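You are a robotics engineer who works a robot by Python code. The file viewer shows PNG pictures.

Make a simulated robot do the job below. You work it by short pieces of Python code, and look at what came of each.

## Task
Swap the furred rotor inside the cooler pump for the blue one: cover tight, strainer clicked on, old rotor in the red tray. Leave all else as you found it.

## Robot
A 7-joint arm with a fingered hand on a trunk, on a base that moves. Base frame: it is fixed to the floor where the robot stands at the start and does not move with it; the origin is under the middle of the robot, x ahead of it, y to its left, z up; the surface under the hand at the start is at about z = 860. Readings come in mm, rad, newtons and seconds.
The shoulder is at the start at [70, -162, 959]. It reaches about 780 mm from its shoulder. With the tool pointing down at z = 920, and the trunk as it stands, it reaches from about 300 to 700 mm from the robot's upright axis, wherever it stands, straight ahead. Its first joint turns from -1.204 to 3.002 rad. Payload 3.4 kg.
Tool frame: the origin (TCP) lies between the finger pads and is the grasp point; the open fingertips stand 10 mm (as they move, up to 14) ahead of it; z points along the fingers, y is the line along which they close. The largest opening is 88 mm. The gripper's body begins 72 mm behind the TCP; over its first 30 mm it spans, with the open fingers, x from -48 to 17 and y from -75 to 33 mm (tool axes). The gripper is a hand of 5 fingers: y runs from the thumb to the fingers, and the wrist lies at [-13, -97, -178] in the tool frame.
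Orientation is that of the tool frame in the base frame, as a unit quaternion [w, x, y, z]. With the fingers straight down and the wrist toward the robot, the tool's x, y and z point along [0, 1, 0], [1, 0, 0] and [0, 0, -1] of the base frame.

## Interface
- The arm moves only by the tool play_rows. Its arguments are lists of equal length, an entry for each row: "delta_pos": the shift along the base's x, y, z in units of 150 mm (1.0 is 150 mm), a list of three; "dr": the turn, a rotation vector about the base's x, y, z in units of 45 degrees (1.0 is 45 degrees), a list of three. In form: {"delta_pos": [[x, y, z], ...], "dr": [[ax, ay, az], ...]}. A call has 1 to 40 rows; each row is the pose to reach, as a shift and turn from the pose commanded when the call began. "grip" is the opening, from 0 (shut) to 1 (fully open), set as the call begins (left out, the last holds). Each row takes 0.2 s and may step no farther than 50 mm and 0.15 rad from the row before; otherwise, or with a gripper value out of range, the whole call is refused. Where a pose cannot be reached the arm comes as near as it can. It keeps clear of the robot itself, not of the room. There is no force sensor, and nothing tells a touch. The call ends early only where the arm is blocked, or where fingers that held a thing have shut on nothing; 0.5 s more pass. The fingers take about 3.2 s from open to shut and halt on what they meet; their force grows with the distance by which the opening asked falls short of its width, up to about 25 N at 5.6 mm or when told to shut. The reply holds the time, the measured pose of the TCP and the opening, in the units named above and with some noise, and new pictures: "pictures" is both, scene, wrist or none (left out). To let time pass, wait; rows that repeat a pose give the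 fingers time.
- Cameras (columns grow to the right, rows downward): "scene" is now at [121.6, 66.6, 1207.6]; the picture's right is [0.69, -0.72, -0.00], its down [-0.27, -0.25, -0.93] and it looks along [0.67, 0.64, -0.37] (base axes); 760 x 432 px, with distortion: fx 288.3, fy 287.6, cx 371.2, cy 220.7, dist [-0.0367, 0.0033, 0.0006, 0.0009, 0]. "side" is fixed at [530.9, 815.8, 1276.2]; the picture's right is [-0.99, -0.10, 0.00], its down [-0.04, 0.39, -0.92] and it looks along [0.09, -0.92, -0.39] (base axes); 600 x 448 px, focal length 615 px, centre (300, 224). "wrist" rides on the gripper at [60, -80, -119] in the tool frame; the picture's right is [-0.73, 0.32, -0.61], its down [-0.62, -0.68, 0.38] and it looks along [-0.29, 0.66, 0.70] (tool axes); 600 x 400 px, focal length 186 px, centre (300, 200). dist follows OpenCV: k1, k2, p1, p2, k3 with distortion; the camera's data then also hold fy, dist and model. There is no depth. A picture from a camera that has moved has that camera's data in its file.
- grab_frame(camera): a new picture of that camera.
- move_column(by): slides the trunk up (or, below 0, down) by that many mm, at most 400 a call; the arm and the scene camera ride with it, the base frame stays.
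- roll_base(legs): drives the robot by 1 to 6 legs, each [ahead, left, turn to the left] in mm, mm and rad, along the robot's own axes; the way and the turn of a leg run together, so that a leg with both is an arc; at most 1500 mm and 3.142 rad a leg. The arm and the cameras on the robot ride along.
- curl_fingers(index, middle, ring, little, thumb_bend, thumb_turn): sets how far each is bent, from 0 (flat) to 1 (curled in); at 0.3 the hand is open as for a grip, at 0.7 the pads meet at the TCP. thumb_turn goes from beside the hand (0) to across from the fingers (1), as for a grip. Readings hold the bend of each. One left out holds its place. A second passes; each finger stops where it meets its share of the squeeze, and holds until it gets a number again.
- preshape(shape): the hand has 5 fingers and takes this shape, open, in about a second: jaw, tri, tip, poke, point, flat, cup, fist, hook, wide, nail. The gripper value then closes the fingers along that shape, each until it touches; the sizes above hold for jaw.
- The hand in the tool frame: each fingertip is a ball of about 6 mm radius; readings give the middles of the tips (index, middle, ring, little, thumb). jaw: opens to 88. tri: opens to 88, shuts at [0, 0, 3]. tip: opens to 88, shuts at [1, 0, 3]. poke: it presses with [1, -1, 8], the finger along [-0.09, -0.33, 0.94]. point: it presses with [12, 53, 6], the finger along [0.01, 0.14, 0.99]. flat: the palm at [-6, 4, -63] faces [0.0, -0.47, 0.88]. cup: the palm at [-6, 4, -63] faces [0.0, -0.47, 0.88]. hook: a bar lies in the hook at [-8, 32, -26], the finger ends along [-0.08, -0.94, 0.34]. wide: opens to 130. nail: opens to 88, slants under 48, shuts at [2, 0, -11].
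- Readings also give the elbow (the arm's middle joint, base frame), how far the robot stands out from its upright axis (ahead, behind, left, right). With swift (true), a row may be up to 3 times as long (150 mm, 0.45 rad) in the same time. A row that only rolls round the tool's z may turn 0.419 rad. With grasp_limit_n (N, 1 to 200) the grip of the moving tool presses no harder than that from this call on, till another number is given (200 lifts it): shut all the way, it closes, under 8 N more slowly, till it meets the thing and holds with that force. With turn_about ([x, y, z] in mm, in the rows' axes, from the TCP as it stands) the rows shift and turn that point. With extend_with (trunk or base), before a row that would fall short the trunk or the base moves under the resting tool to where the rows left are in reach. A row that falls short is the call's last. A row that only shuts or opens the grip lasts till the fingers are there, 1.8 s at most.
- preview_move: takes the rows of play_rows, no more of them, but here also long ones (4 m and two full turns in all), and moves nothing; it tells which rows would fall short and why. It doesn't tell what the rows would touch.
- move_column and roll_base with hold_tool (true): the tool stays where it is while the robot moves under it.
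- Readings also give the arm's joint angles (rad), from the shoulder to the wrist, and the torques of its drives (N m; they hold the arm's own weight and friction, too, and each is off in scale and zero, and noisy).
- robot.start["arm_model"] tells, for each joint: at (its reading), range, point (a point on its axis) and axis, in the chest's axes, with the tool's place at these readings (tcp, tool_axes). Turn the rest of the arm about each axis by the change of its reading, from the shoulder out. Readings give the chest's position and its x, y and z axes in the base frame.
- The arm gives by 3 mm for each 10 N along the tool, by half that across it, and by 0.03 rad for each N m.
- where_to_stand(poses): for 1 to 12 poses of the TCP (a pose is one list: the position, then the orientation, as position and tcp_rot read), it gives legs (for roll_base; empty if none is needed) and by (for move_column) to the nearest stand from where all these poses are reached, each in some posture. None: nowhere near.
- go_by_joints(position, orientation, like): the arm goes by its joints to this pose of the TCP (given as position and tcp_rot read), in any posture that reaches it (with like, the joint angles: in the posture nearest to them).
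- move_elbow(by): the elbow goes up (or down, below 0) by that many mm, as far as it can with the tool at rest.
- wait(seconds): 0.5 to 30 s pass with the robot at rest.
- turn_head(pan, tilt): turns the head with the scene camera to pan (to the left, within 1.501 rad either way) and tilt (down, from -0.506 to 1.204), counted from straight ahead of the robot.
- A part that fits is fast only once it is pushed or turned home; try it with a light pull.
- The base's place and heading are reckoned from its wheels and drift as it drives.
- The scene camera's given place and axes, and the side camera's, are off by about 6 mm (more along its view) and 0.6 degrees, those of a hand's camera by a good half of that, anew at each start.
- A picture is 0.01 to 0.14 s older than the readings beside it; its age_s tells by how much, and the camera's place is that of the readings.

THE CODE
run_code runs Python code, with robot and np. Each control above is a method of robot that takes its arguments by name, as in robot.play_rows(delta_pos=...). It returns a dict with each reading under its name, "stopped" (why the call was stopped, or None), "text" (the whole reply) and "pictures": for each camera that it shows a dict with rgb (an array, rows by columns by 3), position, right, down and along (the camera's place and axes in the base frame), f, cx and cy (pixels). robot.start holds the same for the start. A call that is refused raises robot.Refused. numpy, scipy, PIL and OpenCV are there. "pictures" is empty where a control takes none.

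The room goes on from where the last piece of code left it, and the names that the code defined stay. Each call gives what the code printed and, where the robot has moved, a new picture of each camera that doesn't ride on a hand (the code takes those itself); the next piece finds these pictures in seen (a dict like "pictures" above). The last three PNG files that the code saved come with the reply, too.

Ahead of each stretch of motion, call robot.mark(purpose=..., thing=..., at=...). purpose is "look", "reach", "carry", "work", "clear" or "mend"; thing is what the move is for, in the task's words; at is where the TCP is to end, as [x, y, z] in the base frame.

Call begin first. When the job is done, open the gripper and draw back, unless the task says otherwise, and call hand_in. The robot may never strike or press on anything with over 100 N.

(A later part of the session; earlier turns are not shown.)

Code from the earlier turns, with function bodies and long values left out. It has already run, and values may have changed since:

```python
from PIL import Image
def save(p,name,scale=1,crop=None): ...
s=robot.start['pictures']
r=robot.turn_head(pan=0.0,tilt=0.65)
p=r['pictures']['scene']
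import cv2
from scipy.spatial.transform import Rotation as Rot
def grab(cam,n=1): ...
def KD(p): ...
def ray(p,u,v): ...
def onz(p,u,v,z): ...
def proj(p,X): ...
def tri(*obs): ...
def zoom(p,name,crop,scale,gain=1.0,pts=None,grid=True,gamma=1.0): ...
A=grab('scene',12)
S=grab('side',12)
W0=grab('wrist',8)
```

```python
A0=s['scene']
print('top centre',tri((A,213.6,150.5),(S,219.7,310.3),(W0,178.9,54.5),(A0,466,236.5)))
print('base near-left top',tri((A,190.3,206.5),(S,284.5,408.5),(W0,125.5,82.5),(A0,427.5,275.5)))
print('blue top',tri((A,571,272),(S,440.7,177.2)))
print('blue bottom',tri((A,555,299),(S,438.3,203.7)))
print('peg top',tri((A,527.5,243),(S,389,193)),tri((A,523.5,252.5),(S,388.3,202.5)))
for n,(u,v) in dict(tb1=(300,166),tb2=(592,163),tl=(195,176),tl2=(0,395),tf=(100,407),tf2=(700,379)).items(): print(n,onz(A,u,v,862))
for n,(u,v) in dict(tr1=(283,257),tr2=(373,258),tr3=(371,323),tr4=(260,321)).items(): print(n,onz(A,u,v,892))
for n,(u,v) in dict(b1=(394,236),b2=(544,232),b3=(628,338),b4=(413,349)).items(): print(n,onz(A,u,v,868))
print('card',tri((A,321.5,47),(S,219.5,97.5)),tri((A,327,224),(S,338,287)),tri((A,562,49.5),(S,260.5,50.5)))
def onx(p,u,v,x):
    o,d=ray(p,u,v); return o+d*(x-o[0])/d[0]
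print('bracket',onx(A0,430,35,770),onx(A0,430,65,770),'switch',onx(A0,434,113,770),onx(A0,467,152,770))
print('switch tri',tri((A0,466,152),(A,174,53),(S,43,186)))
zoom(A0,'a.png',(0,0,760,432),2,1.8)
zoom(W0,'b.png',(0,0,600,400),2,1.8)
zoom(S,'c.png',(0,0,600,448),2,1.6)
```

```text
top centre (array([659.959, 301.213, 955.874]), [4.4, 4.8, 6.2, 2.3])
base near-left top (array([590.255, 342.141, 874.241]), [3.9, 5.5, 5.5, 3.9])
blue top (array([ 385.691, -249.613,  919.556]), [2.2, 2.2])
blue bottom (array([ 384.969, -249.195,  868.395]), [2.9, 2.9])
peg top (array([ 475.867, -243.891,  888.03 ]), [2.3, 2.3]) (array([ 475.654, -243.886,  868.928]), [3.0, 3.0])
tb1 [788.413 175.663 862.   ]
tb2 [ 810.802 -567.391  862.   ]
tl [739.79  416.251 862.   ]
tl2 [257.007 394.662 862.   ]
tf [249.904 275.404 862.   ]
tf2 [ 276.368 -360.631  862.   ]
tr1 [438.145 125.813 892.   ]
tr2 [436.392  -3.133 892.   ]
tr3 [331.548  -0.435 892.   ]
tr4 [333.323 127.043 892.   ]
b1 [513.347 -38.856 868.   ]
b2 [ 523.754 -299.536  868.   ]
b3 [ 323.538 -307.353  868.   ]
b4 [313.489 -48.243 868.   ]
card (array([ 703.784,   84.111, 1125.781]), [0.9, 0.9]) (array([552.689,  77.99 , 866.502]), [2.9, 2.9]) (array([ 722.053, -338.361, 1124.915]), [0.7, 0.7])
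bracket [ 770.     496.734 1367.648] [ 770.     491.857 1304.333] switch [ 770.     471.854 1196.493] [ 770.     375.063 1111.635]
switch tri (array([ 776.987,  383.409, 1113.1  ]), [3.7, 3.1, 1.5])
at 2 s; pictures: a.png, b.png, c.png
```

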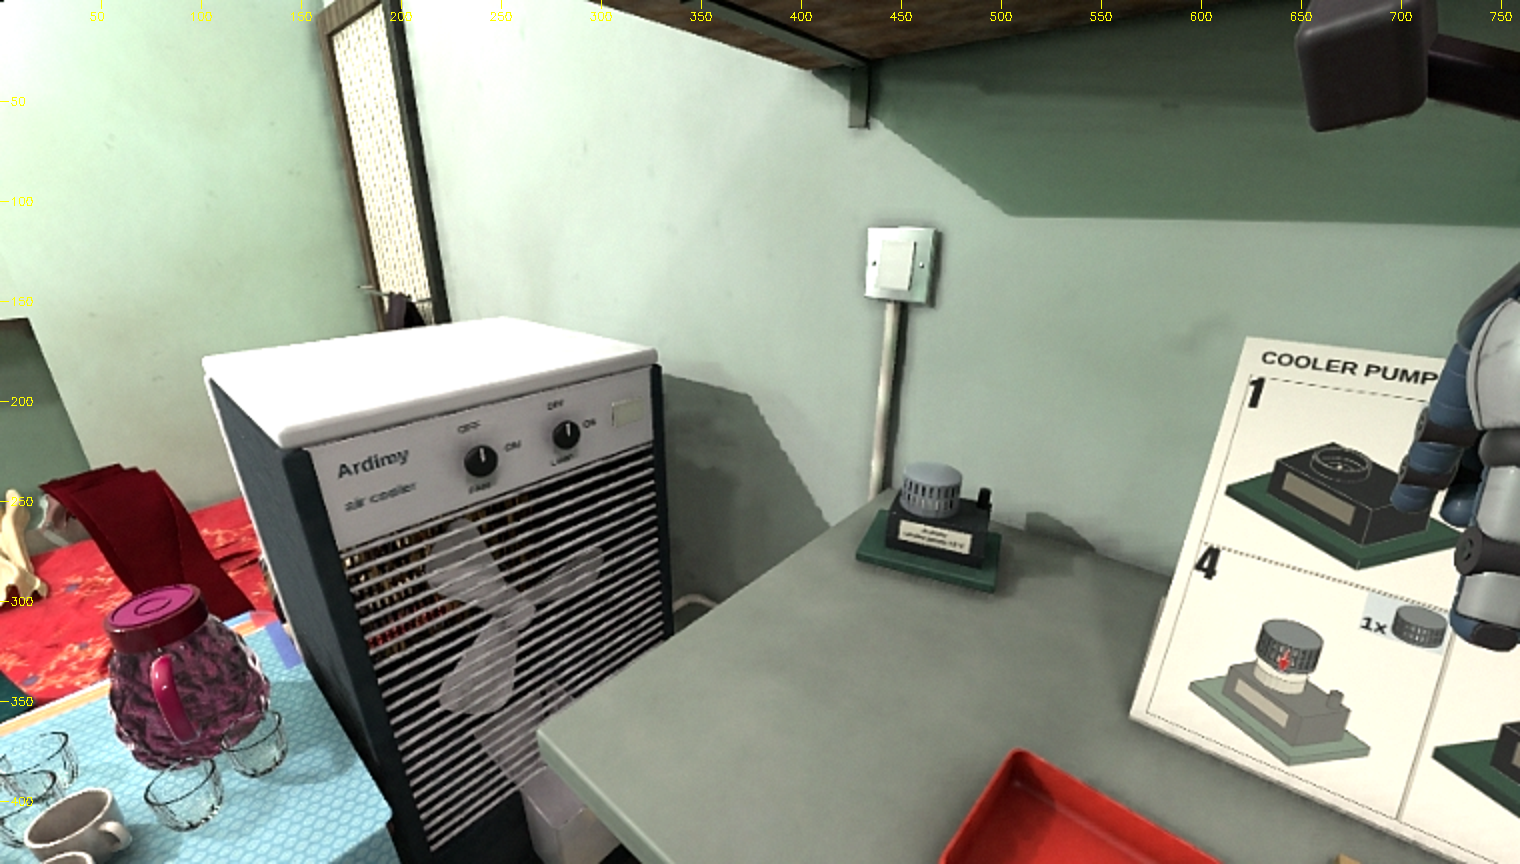

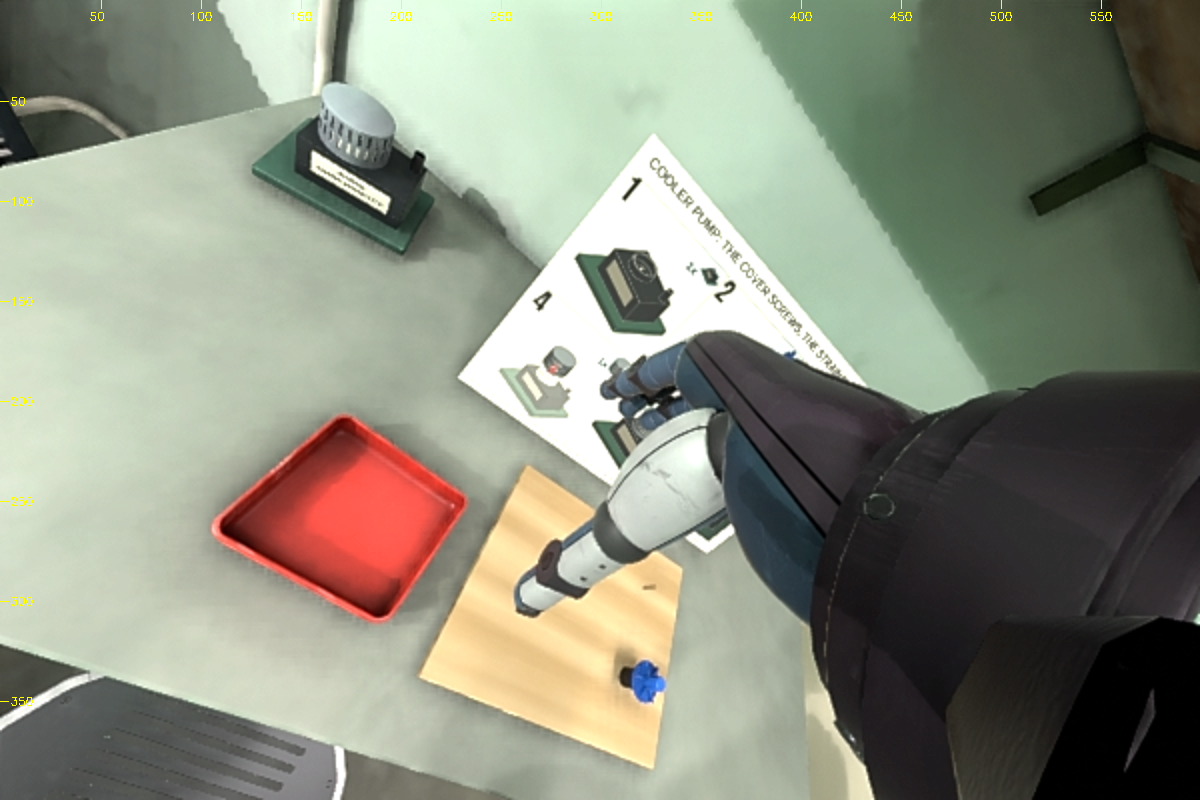

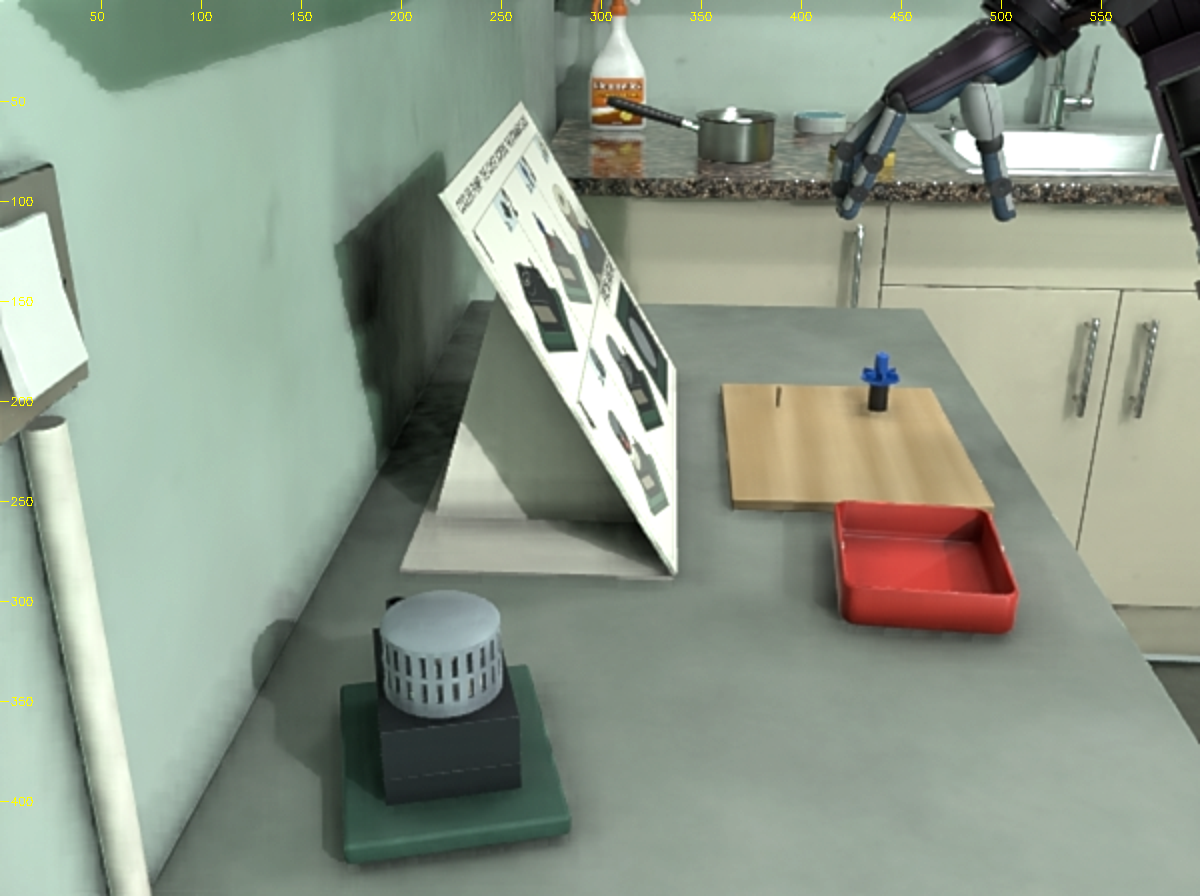

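```python
from scipy.optimize import least_squares
am=robot.start['arm_model']
q0=np.array(am['at']);rng=np.array(am['range']);PT=np.array(am['point']);AX=np.array(am['axis']);AX/=np.linalg.norm(AX,axis=1)[:,None]
T0=np.array(am['tcp']);R0=np.array(am['tool_axes']).T
def rod(a,t):
    K=np.array([[0,-a[2],a[1]],[a[2],0,-a[0]],[-a[1],a[0],0]]);return np.eye(3)+np.sin(t)*K+(1-np.cos(t))*K@K
def fk(q):
    R=np.eye(3);t=np.zeros(3);pts=[]
    for i in range(7):
        pts.append(R@PT[i]+t)
        Ri=rod(AX[i],q[i]-q0[i]);ti=PT[i]-Ri@PT[i]
        t=R@ti+t;R=R@Ri
    return R@T0+t,R@R0,np.array(pts)
RD=np.array([[0,1,0],[1,0,0],[0,0,-1.]])
def Rz(d): return rod(np.array([0,0,1.]),np.radians(d))
def Ryaw(d): return Rz(d)@RD
def ik(p,R,qi,base,m=0.05):
    bx,by,bh,dz=base
    pl=Rz(-bh)@(np.array(p)-np.array([bx,by,958.4+dz]));Rl=Rz(-bh)@R
    def f(q):
        a,b,_=fk(q);return np.r_[a-pl,200*Rot.from_matrix(b@Rl.T).as_rotvec(),1.0*(q-qi)]
    o=least_squares(f,np.clip(qi,rng[:,0]+m+1e-3,rng[:,1]-m-1e-3),bounds=(rng[:,0]+m,rng[:,1]-m),max_nfev=40)
    return o.x,np.linalg.norm(o.fun[:6]),(Rz(bh)@fk(o.x)[2].T).T+np.array([bx,by,958.4+dz])
import time;t=time.time()
for base in [(0,0,0,0),(0,0,0,100),(0,250,0,0),(0,250,0,100),(0,250,0,200),(0,150,30,0),(0,150,30,100),(0,150,30,200),(0,0,40,100),(0,0,40,200),(0,250,30,150)]:
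    q,e,_=ik([662,304,940],Ryaw(30),q0,base);qm=q
    ok=[]
    for sg in (1,-1):
        q=qm
        for a in range(30,30+sg*130,sg*10):
            q,e,pts=ik([662,304,940],Ryaw(a),q,base)
            if e>1:break
            ok.append(a)
    eb=[round(ik([385,-250,912],Ryaw(a),q0,base)[1]) for a in (-60,-30,0,30)]
    et=[round(ik([385,62,930],Ryaw(a),q0,base)[1]) for a in (-30,0,30,60)]
    print(base,(min(ok),max(ok)) if ok else None,qm.round(2),'blue',eb,'tray',et)
print(time.time()-t)
print(onz(A0,405,35,1375),onz(A0,295,0,1375),onz(A0,560,0,1375))
for z in (450,600,750): print(onz(A0,195,410,z),onz(A0,135,308,z))
for z in (0,100,200,300): print(z,onz(A,270,420,z),onz(A,395,412,z),onz(W0,170,375,z),onz(W0,45,338,z),onz(A0,265,420,z))
```

```text
(0, 0, 0, 0) None [ 1.83 -0.35 -1.57  0.58  1.44 -0.87  0.52] blue [49, 13, 0, 0] tray [0, 0, 0, 0]
(0, 0, 0, 100) None [ 1.64 -0.35 -1.57  0.61  1.26 -0.8   0.58] blue [38, 11, 3, 0] tray [0, 0, 0, 0]
(0, 250, 0, 0) (-20, 40) [ 1.96 -0.01 -1.89  0.62  2.01 -1.07  0.09] blue [0, 0, 0, 0] tray [0, 0, 0, 0]
(0, 250, 0, 100) (-30, 60) [ 1.85  0.07 -1.98  0.87  1.88 -0.83  0.26] blue [0, 0, 0, 0] tray [12, 14, 0, 0]
(0, 250, 0, 200) (-30, 60) [ 1.69  0.06 -2.07  0.89  1.78 -0.65  0.34] blue [0, 0, 0, 0] tray [13, 15, 0, 0]
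(0, 150, 30, 0) (-20, 80) [ 2.15  0.55 -2.12  1.14  1.79 -1.02  0.54] blue [388, 0, 0, 0] tray [89, 86, 75, 0]
(0, 150, 30, 100) (-40, 90) [ 2.03  0.6  -2.21  1.3   1.62 -0.82  0.73] blue [0, 0, 1, 0] tray [90, 86, 48, 16]
(0, 150, 30, 200) (-50, 90) [ 1.88  0.57 -2.32  1.31  1.45 -0.61  0.92] blue [0, 0, 0, 0] tray [83, 71, 50, 16]
(0, 0, 40, 100) (-10, 70) [ 1.92  0.38 -2.22  0.89  1.75 -0.87  0.7 ] blue [287, 37, 30, 29] tray [13, 41, 49, 31]
(0, 0, 40, 200) (-10, 70) [ 1.76  0.37 -2.29  0.91  1.64 -0.69  0.84] blue [33, 34, 8, 0] tray [21, 43, 54, 32]
(0, 250, 30, 150) (-50, 100) [ 2.08  0.87 -2.35  1.51  1.5  -0.68  0.72] blue [0, 0, 0, 0] tray [63, 51, 20, 0]
10.43856406211853
[ 759.214  561.065 1375.   ] [ 439.335  540.307 1375.   ] [ 727.298  223.924 1375.   ]
[166.117 771.765 450.   ] [ 131.269 1422.73   450.   ]
[157.303 632.147 600.   ] [ 129.355 1154.225  600.   ]
[148.489 492.529 750.   ] [127.44 885.72 750.  ]
0 [515.931 364.042   0.   ] [545.227 -85.882   0.   ] [ 141.766 -237.523    0.   ] [119.121 232.263   0.   ] [386.589 934.025   0.   ]
100 [484.277 333.131 100.   ] [511.093 -78.715 100.   ] [ 155.912 -212.931  100.   ] [135.115 218.514 100.   ] [364.645 862.195 100.   ]
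200 [452.622 302.22  200.   ] [476.959 -71.548 200.   ] [ 170.058 -188.339  200.   ] [151.11  204.765 200.   ] [342.702 790.364 200.   ]
300 [420.967 271.309 300.   ] [442.825 -64.382 300.   ] [ 184.205 -163.748  300.   ] [167.104 191.017 300.   ] [320.758 718.534 300.   ]
at 2 s; pictures: none, as the robot has not moved
```

```python
def q2R(q): return Rot.from_quat([q[1],q[2],q[3],q[0]]).as_matrix()
def R2q(R): x=Rot.from_matrix(R).as_quat(); return [x[3],x[0],x[1],x[2]]
cp=np.array(r['position']);cR=q2R(r['tcp_rot'])
def rows_of(poses):
    dp=[((np.array(p)-cp)/150).tolist() for p,R in poses]
    dr=[(Rot.from_matrix(R@cR.T).as_rotvec()/(np.pi/4)).tolist() for p,R in poses]
    return dp,dr
def emu(base,poses):
    bx,by,bh,dz=base
    return [(Rz(-bh)@(np.array(p)-np.array([bx,by,dz])),Rz(-bh)@R) for p,R in poses]
base=(40,300,20,150)
ps=[([600,300,1100],Ryaw(20))]+[([662,304,940],Ryaw(a)) for a in range(20,130,10)]
dp,dr=rows_of(emu(base,ps))
o=robot.preview_move(delta_pos=dp,dr=dr);print(o)
ps=[([600,300,1100],Ryaw(20))]+[([662,304,940],Ryaw(a)) for a in range(20,-100,-10)]
dp,dr=rows_of(emu(base,ps))
o=robot.preview_move(delta_pos=dp,dr=dr);print(o['text'])
print(robot.where_to_stand(poses=[[662,304,940]+R2q(Ryaw(a)) for a in (-50,0,50,100)]+[[385,-250,912]+R2q(Ryaw(-30)),[385,62,930]+R2q(Ryaw(0))])['text'])
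```

```text
{'stopped': None, 'text': 'would fall short: row 12 (row 12: joint 5, 6 at its end (1 is at the shoulder); short by 2.0 mm and 0.087 rad; no clear posture reaches the last pose from here; it does with the base 100.0 mm ahead and 0.0 to the left; it does with the tool turned by [0.052, -0.262, 0.0] rad about the base axes; with extend_with the robot looks for a place from which the rows are in reach)\nfingertips at the last pose, as now bent (base frame): [[573.0, -161.0, 787.0], [586.0, -157.0, 787.0], [600.0, -155.0, 790.0], [613.0, -154.0, 806.0], [595.0, -257.0, 788.0]]', 'would fall short': 'row 12 (row 12: joint 5, 6 at its end (1 is at the shoulder); short by 2.0 mm and 0.087 rad; no clear posture reaches the last pose from here; it does with the base 100.0 mm ahead and 0.0 to the left; it does with the tool turned by [0.052, -0.262, 0.0] rad about the base axes; with extend_with the robot looks for a place from which the rows are in reach)', 'fingertips at the last pose, as now bent (base frame)': [[573.0, -161.0, 787.0], [586.0, -157.0, 787.0], [600.0, -155.0, 790.0], [613.0, -154.0, 806.0], [595.0, -257.0, 788.0]], 'pictures': {}}
would fall short: row 12, 13 (row 12: joint 3, 6 at its end (1 is at the shoulder); short by 2.0 mm and 0.192 rad; another posture of the arm reaches the last pose; with extend_with the robot looks for a place from which the rows are in reach)
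fingertips at the last pose, as now bent (base frame): [[574.0, -256.0, 787.0], [561.0, -252.0, 787.0], [547.0, -247.0, 790.0], [536.0, -241.0, 806.0], [603.0, -161.0, 788.0]]
legs: [[150.0, 225.0, 0.0], [0.0, 0.0, 0.524]]
by: 400.0
at 2 s; pictures: scene, side
```

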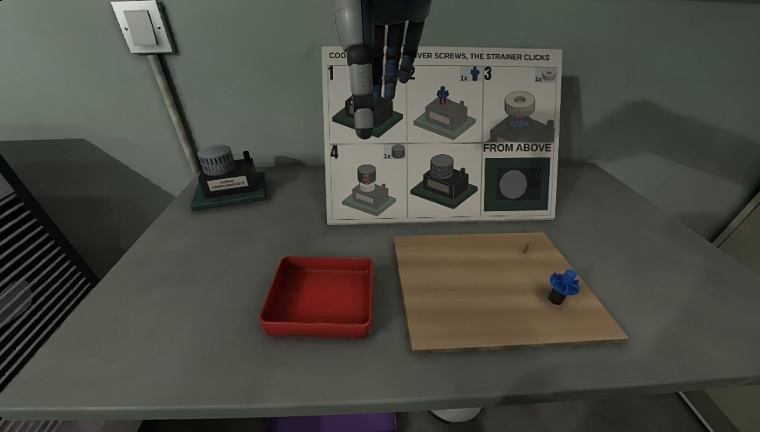

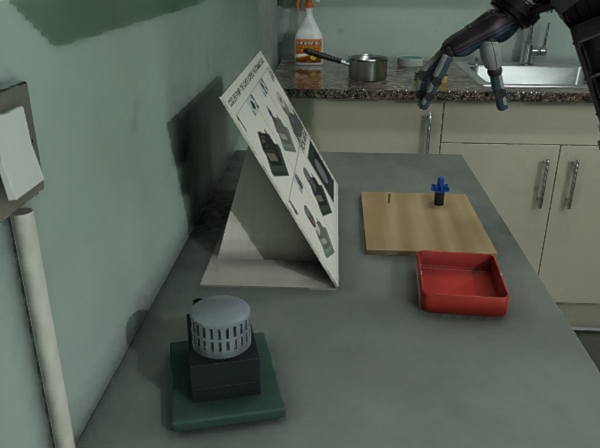

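```python
robot.mark(purpose='look',thing='the way to the cooler pump',at=[395,5,1107])
r=robot.turn_head(pan=1.0,tilt=1.05);A1=grab('scene',6)
r=robot.turn_head(pan=0.7,tilt=0.12);A2=grab('scene',6)
zoom(A1,'a.png',(0,0,760,432),2,2.0)
zoom(A2,'b.png',(0,0,760,432),2,2.0)
```

```text
at 5 s; pictures: scene, side, a.png, b.png
```

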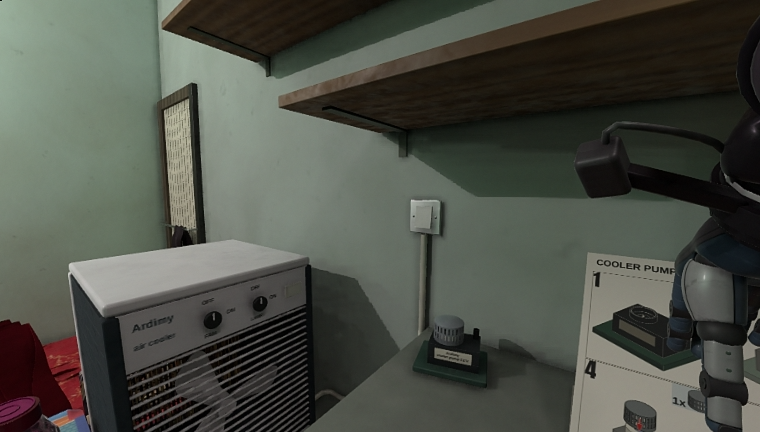

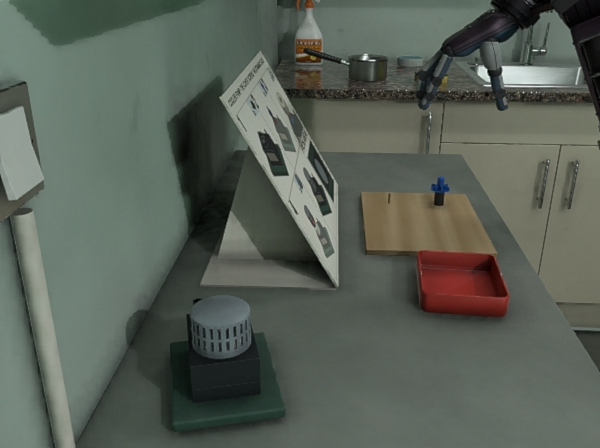

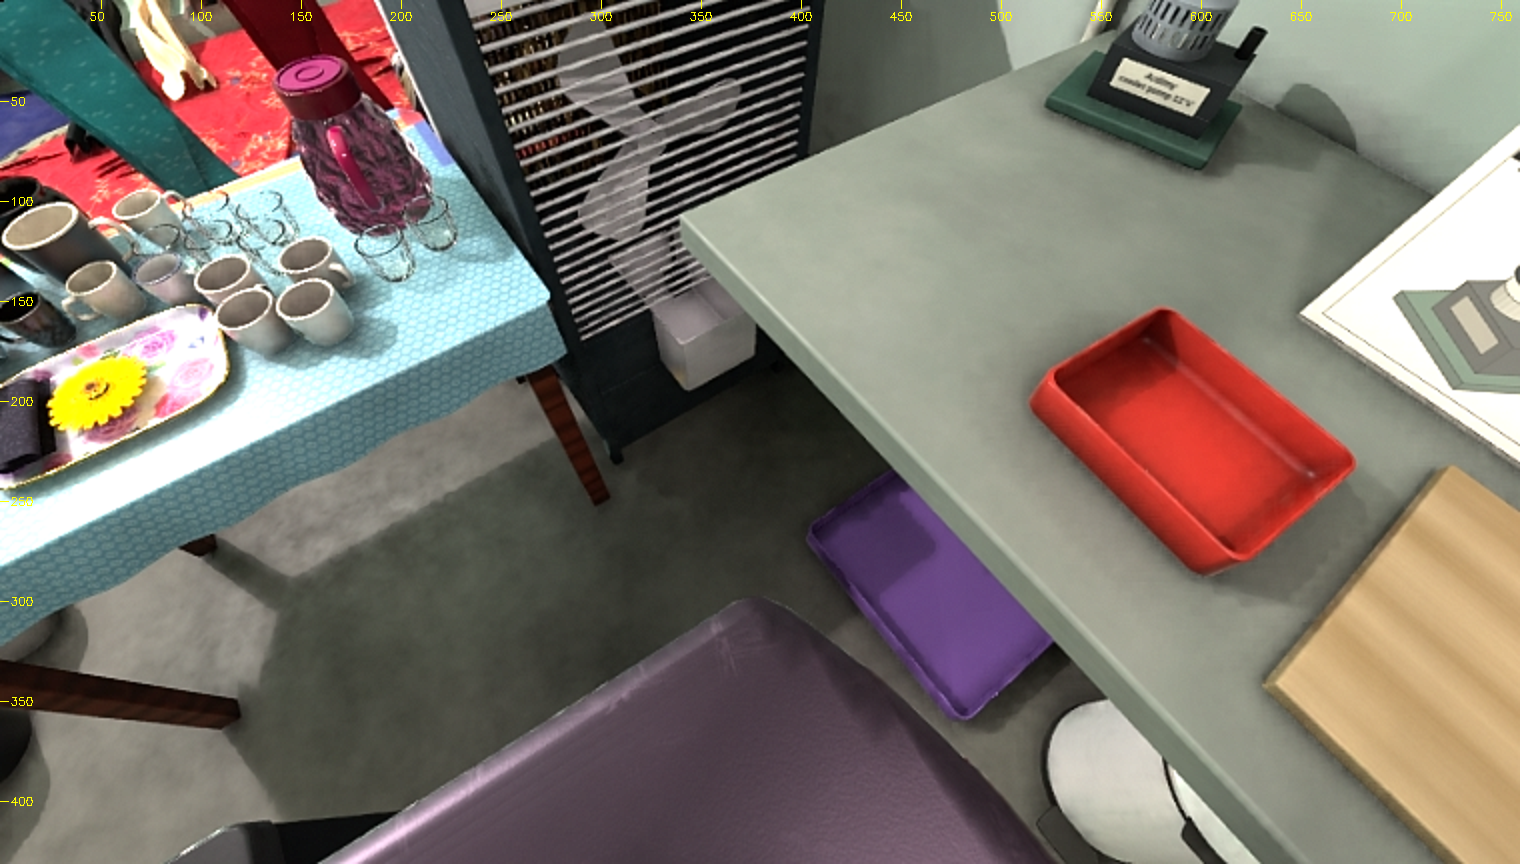

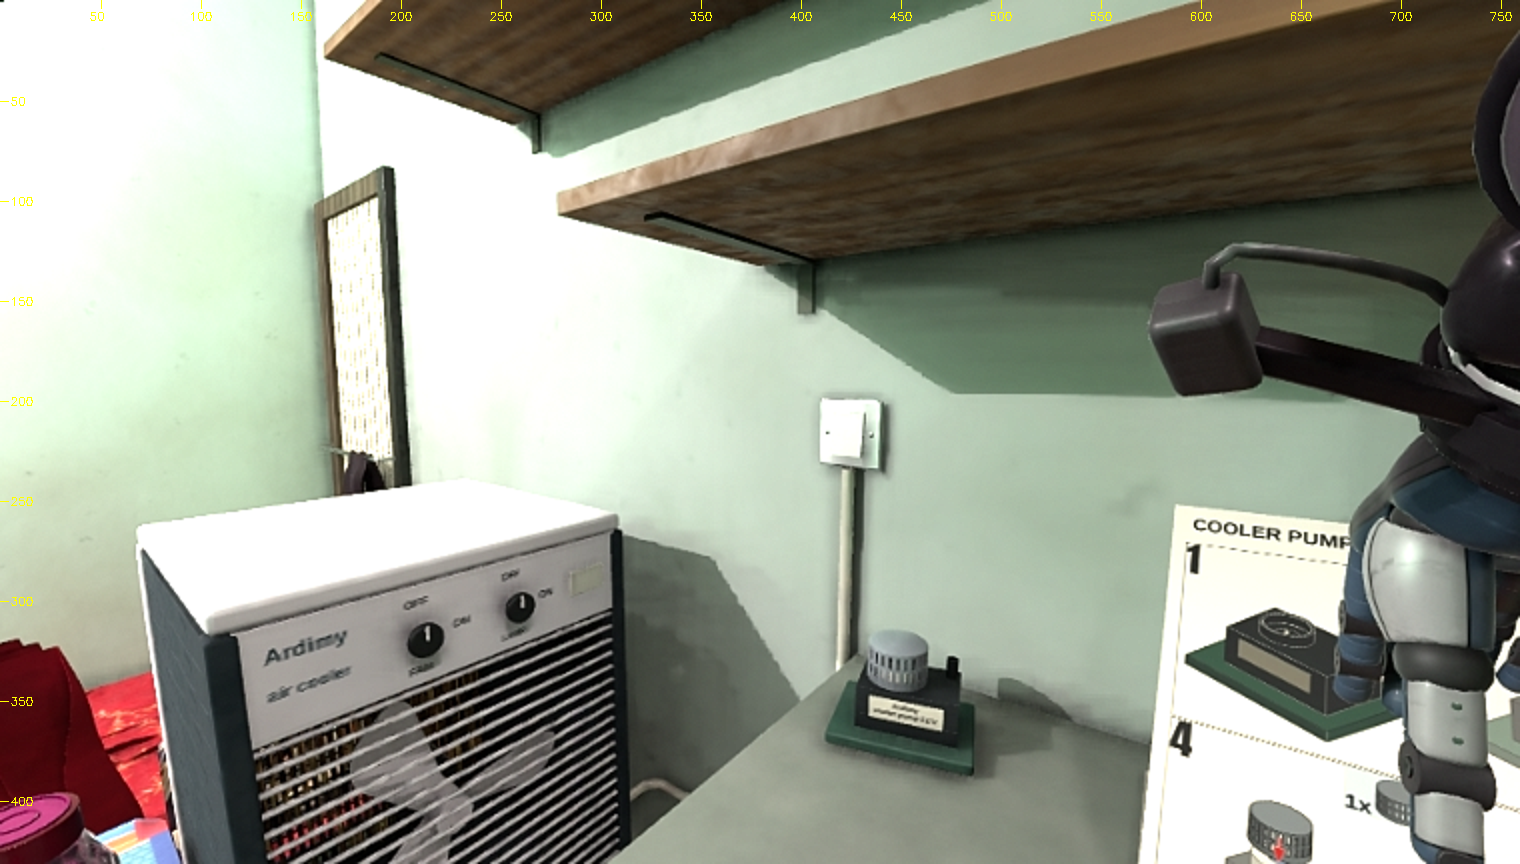

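```python
print('shelf wall',onx(A2,385,132,775),onx(A2,700,96,790))
zs=onx(A2,385,132,775)[2]
print('shelf front',onz(A2,279,107,zs),onz(A2,500,54,zs),onz(A2,700,8,zs))
for n,(u,v) in dict(leg1=(300,251),leg2=(118,358),cooler=(308,230),purple1=(404,270),purple2=(481,359),pot=(520,385)).items(): print(n,onz(A1,u,v,0))
for z in (400,450,500): print(onz(A1,274,148,z),onz(A1,0,285,z))
print('table corner',onz(A1,340,109,862),onz(A0,269,367,862))
for z in (950,1000,1050):print('chest',onz(A1,378,299,z),onz(A1,520,425,z))
```

```text
shelf wall [ 775.     560.116 1380.439] [ 790.     -39.506 1372.743]
shelf front [ 439.968  553.927 1380.439] [ 476.879  169.445 1380.439] [ 486.222   11.663 1380.439]
leg1 [101.293 653.303   0.   ]
leg2 [-667.088  627.291    0.   ]
cooler [177.212 727.761   0.   ]
purple1 [430.663 338.938   0.   ]
purple2 [465.714 -90.6     0.   ]
pot [ 523.084 -229.163    0.   ]
[191.258 856.766 400.   ] [-671.576  810.011  400.   ]
[184.351 803.39  450.   ] [-620.877  759.756  450.   ]
[177.443 750.014 500.   ] [-570.177  709.502  500.   ]
table corner [241.655 383.709 862.   ] [239.319 382.098 862.   ]
chest [119.693  98.632 950.   ] [148.035  -6.862 950.   ]
chest [ 111.675   88.242 1000.   ] [ 132.893    9.267 1000.   ]
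chest [ 103.658   77.852 1050.   ] [ 117.751   25.396 1050.   ]
at 5 s; pictures: none, as the robot has not moved
```

```python
def pv(base,ps):
    dp,dr=rows_of(emu(base,ps))
    o=robot.preview_move(delta_pos=dp,dr=dr)
    return o.get('would fall short')
import re
def first(sv):
    m=re.match(r'row (\d+)',str(sv)); return int(m.group(1)) if m else None
for base in [(40,300,20,100),(40,300,20,150),(40,300,20,220),(60,320,0,150),(60,320,0,220),(50,320,10,150),(50,320,10,220),(20,320,15,180)]:
    pre=[([600,300,1020],Ryaw(20))]
    a1=list(range(20,150,10));f1=first(pv(base,pre+[([662,304,940],Ryaw(a)) for a in a1]))
    a2=list(range(20,-110,-10));f2=first(pv(base,pre+[([662,304,940],Ryaw(a)) for a in a2]))
    tr={a:first(pv(base,pre+[([480,150,1000],Ryaw(a/2)),([395,55,980],Ryaw(a)),([395,55,910],Ryaw(a))])) for a in (-60,-30,0,30,60)}
    bl={a:first(pv(base,pre+[([480,50,1000],Ryaw(a/2)),([385,-250,970],Ryaw(a)),([385,-250,910],Ryaw(a))])) for a in (-60,-30,0,30)}
    print(base,a1[f1-3] if f1 else 'all',a2[f2-3] if f2 else 'all',tr,bl)
```

```text
(40, 300, 20, 100) 110 -60 {-60: 2, -30: 2, 0: 2, 30: 2, 60: 2} {-60: 2, -30: 2, 0: 2, 30: 2}
(40, 300, 20, 150) 110 -70 {-60: 2, -30: 2, 0: 2, 30: 3, 60: None} {-60: 2, -30: 2, 0: 2, 30: None}
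(40, 300, 20, 220) 120 -70 {-60: 2, -30: 2, 0: 2, 30: 3, 60: None} {-60: 2, -30: None, 0: None, 30: None}
(60, 320, 0, 150) 100 -70 {-60: 3, -30: 3, 0: 3, 30: None, 60: None} {-60: 3, -30: 3, 0: None, 30: None}
(60, 320, 0, 220) 100 -70 {-60: 3, -30: 3, 0: 3, 30: None, 60: None} {-60: 3, -30: None, 0: None, 30: None}
(50, 320, 10, 150) 110 -70 {-60: 3, -30: 3, 0: 3, 30: None, 60: None} {-60: 2, -30: 2, 0: None, 30: None}
(50, 320, 10, 220) 110 -80 {-60: 3, -30: 3, 0: 3, 30: None, 60: None} {-60: 2, -30: None, 0: None, 30: None}
(20, 320, 15, 180) 100 -70 {-60: 2, -30: 3, 0: 3, 30: None, 60: None} {-60: 2, -30: 2, 0: None, 30: None}
at 5 s; pictures: scene, side
```

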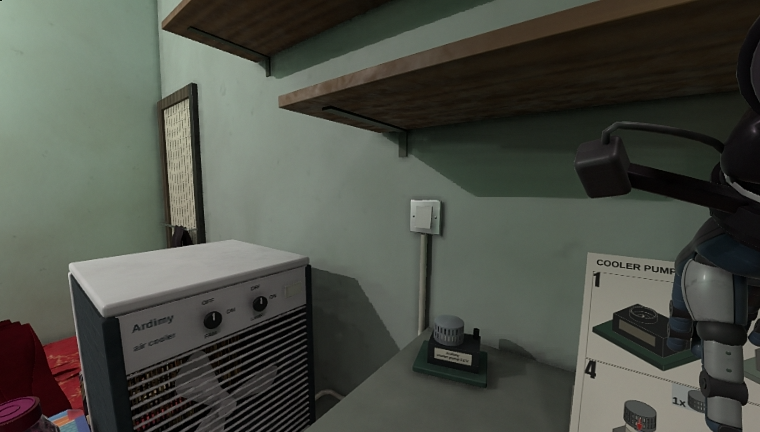

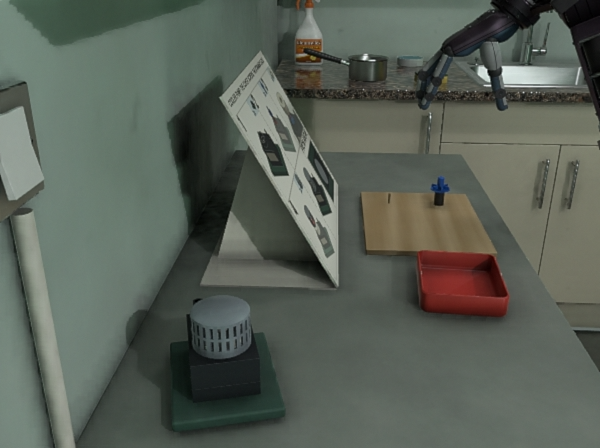

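```python
robot.mark(purpose='reach',thing='strainer of the cooler pump',at=[445,320,1107])
r=robot.roll_base(legs=[[50,315,0]]);print(r['stopped'],r['robot x, y, heading'])
r=robot.move_column(by=170,hold_tool=True);print(r['stopped'])
r=robot.turn_head(pan=-0.1,tilt=0.75)
print(r['text'])
B=grab('scene',10);S1=grab('side',10);W1=grab('wrist',10);rW1=r
zoom(B,'a.png',(0,0,760,432),2,1.6)
zoom(W1,'b.png',(0,0,600,400),2,1.6)
```

```text
None [54.3, 321.6, -0.003]
None
time_s: 11.8
position: [446.3, 321.2, 1106.4]
tcp_rot: [-0.002, 0.709, 0.706, 0.002]
grip_width: 87.5
shape: jaw
bend: [0.3, 0.3, 0.3, 0.3, 0.3, 0.97]
fingertips: [[5.2, 49.1, 1.8], [-7.9, 50.5, 2.8], [-23.6, 50.4, 0.4], [-36.4, 48.5, -15.5], [0.3, -50.2, 1.1]]
joint angles: [2.651, 0.332, -2.082, 2.18, 1.733, -1.052, 1.7]
joint torques: [7.55, 0.42, 2.84, -3.4, -0.42, -0.02, 0.03]
elbow: [274.9, 76.9, 1382.4]
trunk travel left (down, up): [-615.0, 325.0]
robot x, y, heading: [54.3, 321.7, -0.003]
stands out: [459.0, 261.0, 261.0, 309.0]
chest position: [52.3, 316.2, 1126.2]
chest axes: [[1.0, -0.0017, -0.0004], [0.0017, 1.0, 0.001], [0.0004, -0.001, 1.0]]
head pan, tilt: [-0.098, 0.75]
at 12 s; pictures: scene, side, a.png, b.png
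```

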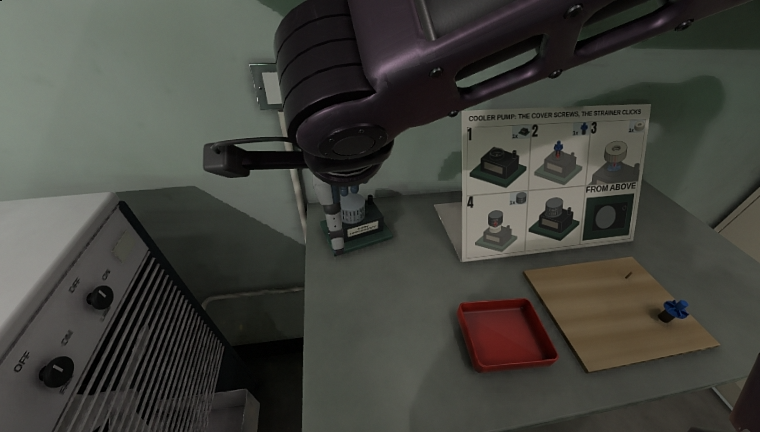

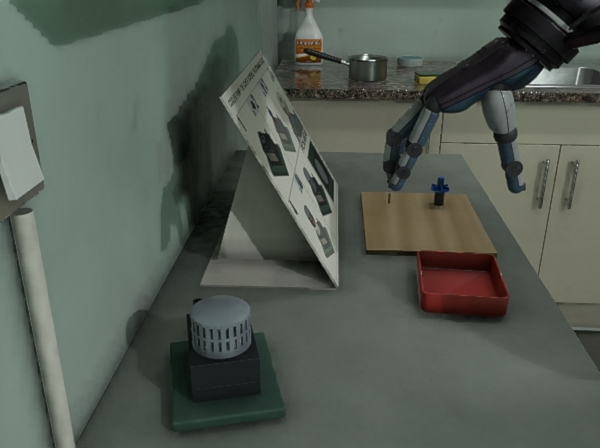

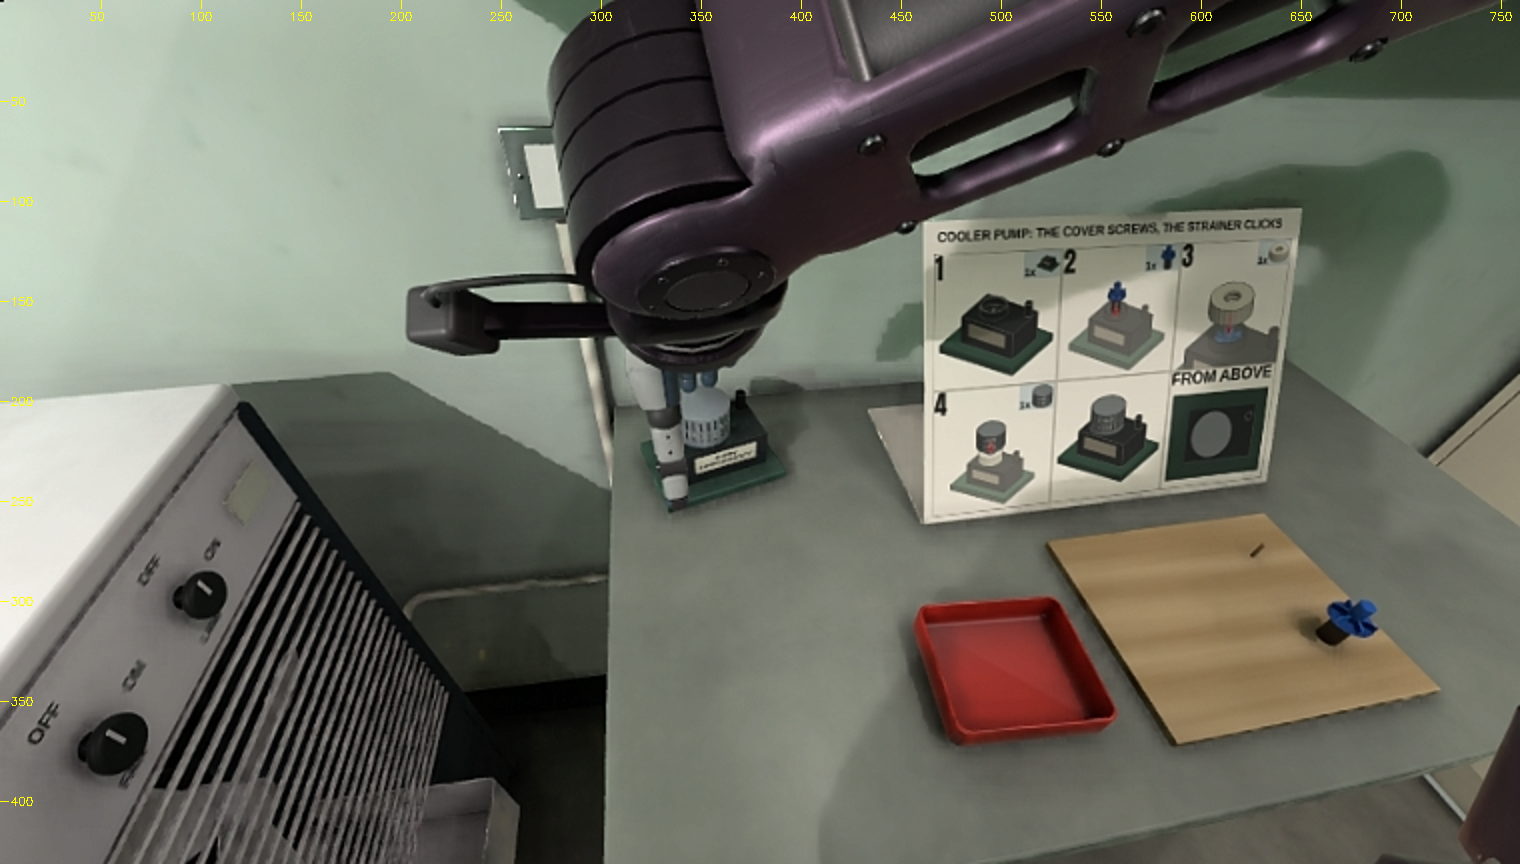

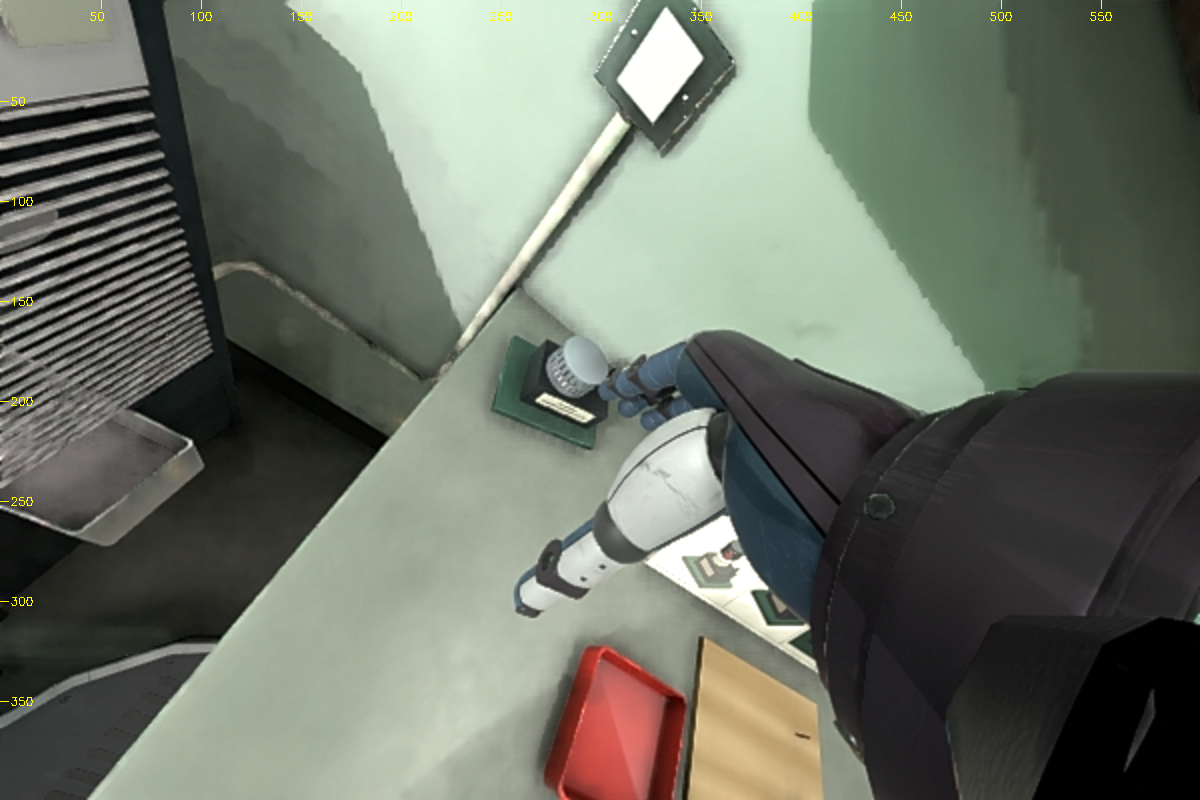

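```python
from scipy.spatial.transform import Slerp
from scipy.ndimage import gaussian_filter1d
last=r
def sync(r):
    global cp,cR,last
    cp=np.array(r['position'],float);cR=q2R(r['tcp_rot']);last=r
def yaw_of(R): return np.degrees(np.arctan2(R[1,1],R[0,1]))
def show(r):
    R=q2R(r['tcp_rot'])
    print('t',r['time_s'],'stop',r['stopped'],'pos',r['position'],'cmd',cp.round(1),'yaw %.1f (cmd %.1f)'%(yaw_of(R),yaw_of(cR)),'z',R[:,2].round(3),'grip',r['grip_width'])
    print('  q',r['joint angles'],'tau',r['joint torques'],'elbow',r['elbow'],'chest',r['chest position'])
    print('  tips',r['fingertips'],r['bend'])
def plan(wps,v=35,w=0.12,smooth=0.0,ease=True):
    P=[cp]+[np.array(p,float) for p,R in wps];Rs=[cR]+[R for p,R in wps]
    d=[max(np.linalg.norm(P[i+1]-P[i])/v,Rot.from_matrix(Rs[i+1]@Rs[i].T).magnitude()/w,1e-6) for i in range(len(wps))]
    T=np.r_[0,np.cumsum(d)];N=600;ts=np.linspace(0,T[-1],N)
    X=np.stack([np.interp(ts,T,np.array(P)[:,k]) for k in range(3)],1)
    if smooth>0:
        Xe=np.r_[2*X[0]-X[:0:-1],X,2*X[-1]-X[-2::-1]]
        X=gaussian_filter1d(Xe,smooth/T[-1]*N,axis=0)[N-1:2*N-1]
    sl=Slerp(T,Rot.from_matrix(np.array(Rs)))
    n=int(np.ceil(T[-1]-1e-6))
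    n=max(n,1)
    wt=np.ones(n)
    if ease and n>=3: wt=np.r_[0.4,0.8,np.ones(n-2),0.7,0.3]
    u=np.cumsum(wt)/wt.sum()*T[-1];u=np.clip(u,0,T[-1])
    return [(np.array([np.interp(x,ts,X[:,k]) for k in range(3)]),sl(x).as_matrix()) for x in u]
LOG=[]
def play(poses,quiet=False,**kw):
    global cp,cR,last
    dp,dr=rows_of(poses)
    r=robot.play_rows(delta_pos=dp,dr=dr,**kw)
    last=r
    if r['stopped']: print('STOPPED',r['stopped']);sync(r)
    else: cp,cR=np.array(poses[-1][0],float),poses[-1][1]
    LOG.append((cp.copy(),cR.copy(),{k:v for k,v in r.items() if k!='pictures'}))
    if not quiet: show(r)
    return r
def check(poses):
    dp,dr=rows_of(poses);return robot.preview_move(delta_pos=dp,dr=dr).get('would fall short')
def go(wps,v=35,w=0.12,smooth=0.0,**kw):
    ps=plan(wps,v,w,smooth);c=check(ps)
    if first(c): raise Exception(c)
    return play(ps,**kw)
robot.mark(purpose='reach',thing='strainer',at=[660,303,990])
r=robot.preshape(shape='tri');sync(r);show(r)
r=go([([540,312,1030],Ryaw(8)),([655,303,990],Ryaw(15))],smooth=0.8)
B2=grab('scene',10);S2=grab('side',10);W2=grab('wrist',10);rW2=r
zoom(B2,'a.png',(290,140,420,270),7,1.8)
zoom(W2,'b.png',(170,140,400,360),5,1.8)
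zoom(S2,'c.png',(140,200,320,440),4,1.8)
```

```text
t 12.7 stop None pos [446.3, 321.2, 1106.5] cmd [ 446.3  321.2 1106.5] yaw -0.2 (cmd -0.2) z [ 0.     0.006 -1.   ] grip 86.6
  q [2.653, 0.332, -2.082, 2.18, 1.735, -1.052, 1.7] tau [7.71, 0.41, 2.55, -3.61, -0.38, -0.01, 0.04] elbow [274.9, 76.9, 1382.4] chest [52.3, 316.2, 1126.2]
  tips [[7.5, 49.3, 2.4], [-6.8, 50.4, 2.4], [-20.9, -6.4, -43.0], [-30.5, -7.8, -46.9], [0.3, -50.2, 1.1]] [0.31, 0.3, 0.93, 0.93, 0.3, 0.97]
t 15.7 stop None pos [655.4, 303.1, 990.9] cmd [655. 303. 990.] yaw 15.0 (cmd 15.0) z [ 0.002 -0.004 -1.   ] grip 86.6
  q [2.018, 0.326, -2.142, 1.492, 1.475, -0.794, 1.016] tau [14.3, -0.04, 4.64, -2.31, -0.22, 0.26, 0.01] elbow [399.6, 80.9, 1244.0] chest [52.1, 316.3, 1128.3]
  tips [[7.5, 49.3, 2.4], [-6.8, 50.4, 2.4], [-21.5, -5.4, -46.8], [-31.1, -7.1, -51.2], [0.3, -50.2, 1.1]] [0.31, 0.3, 0.95, 0.96, 0.3, 0.97]
at 16 s; pictures: scene, side, a.png, b.png, c.png
```

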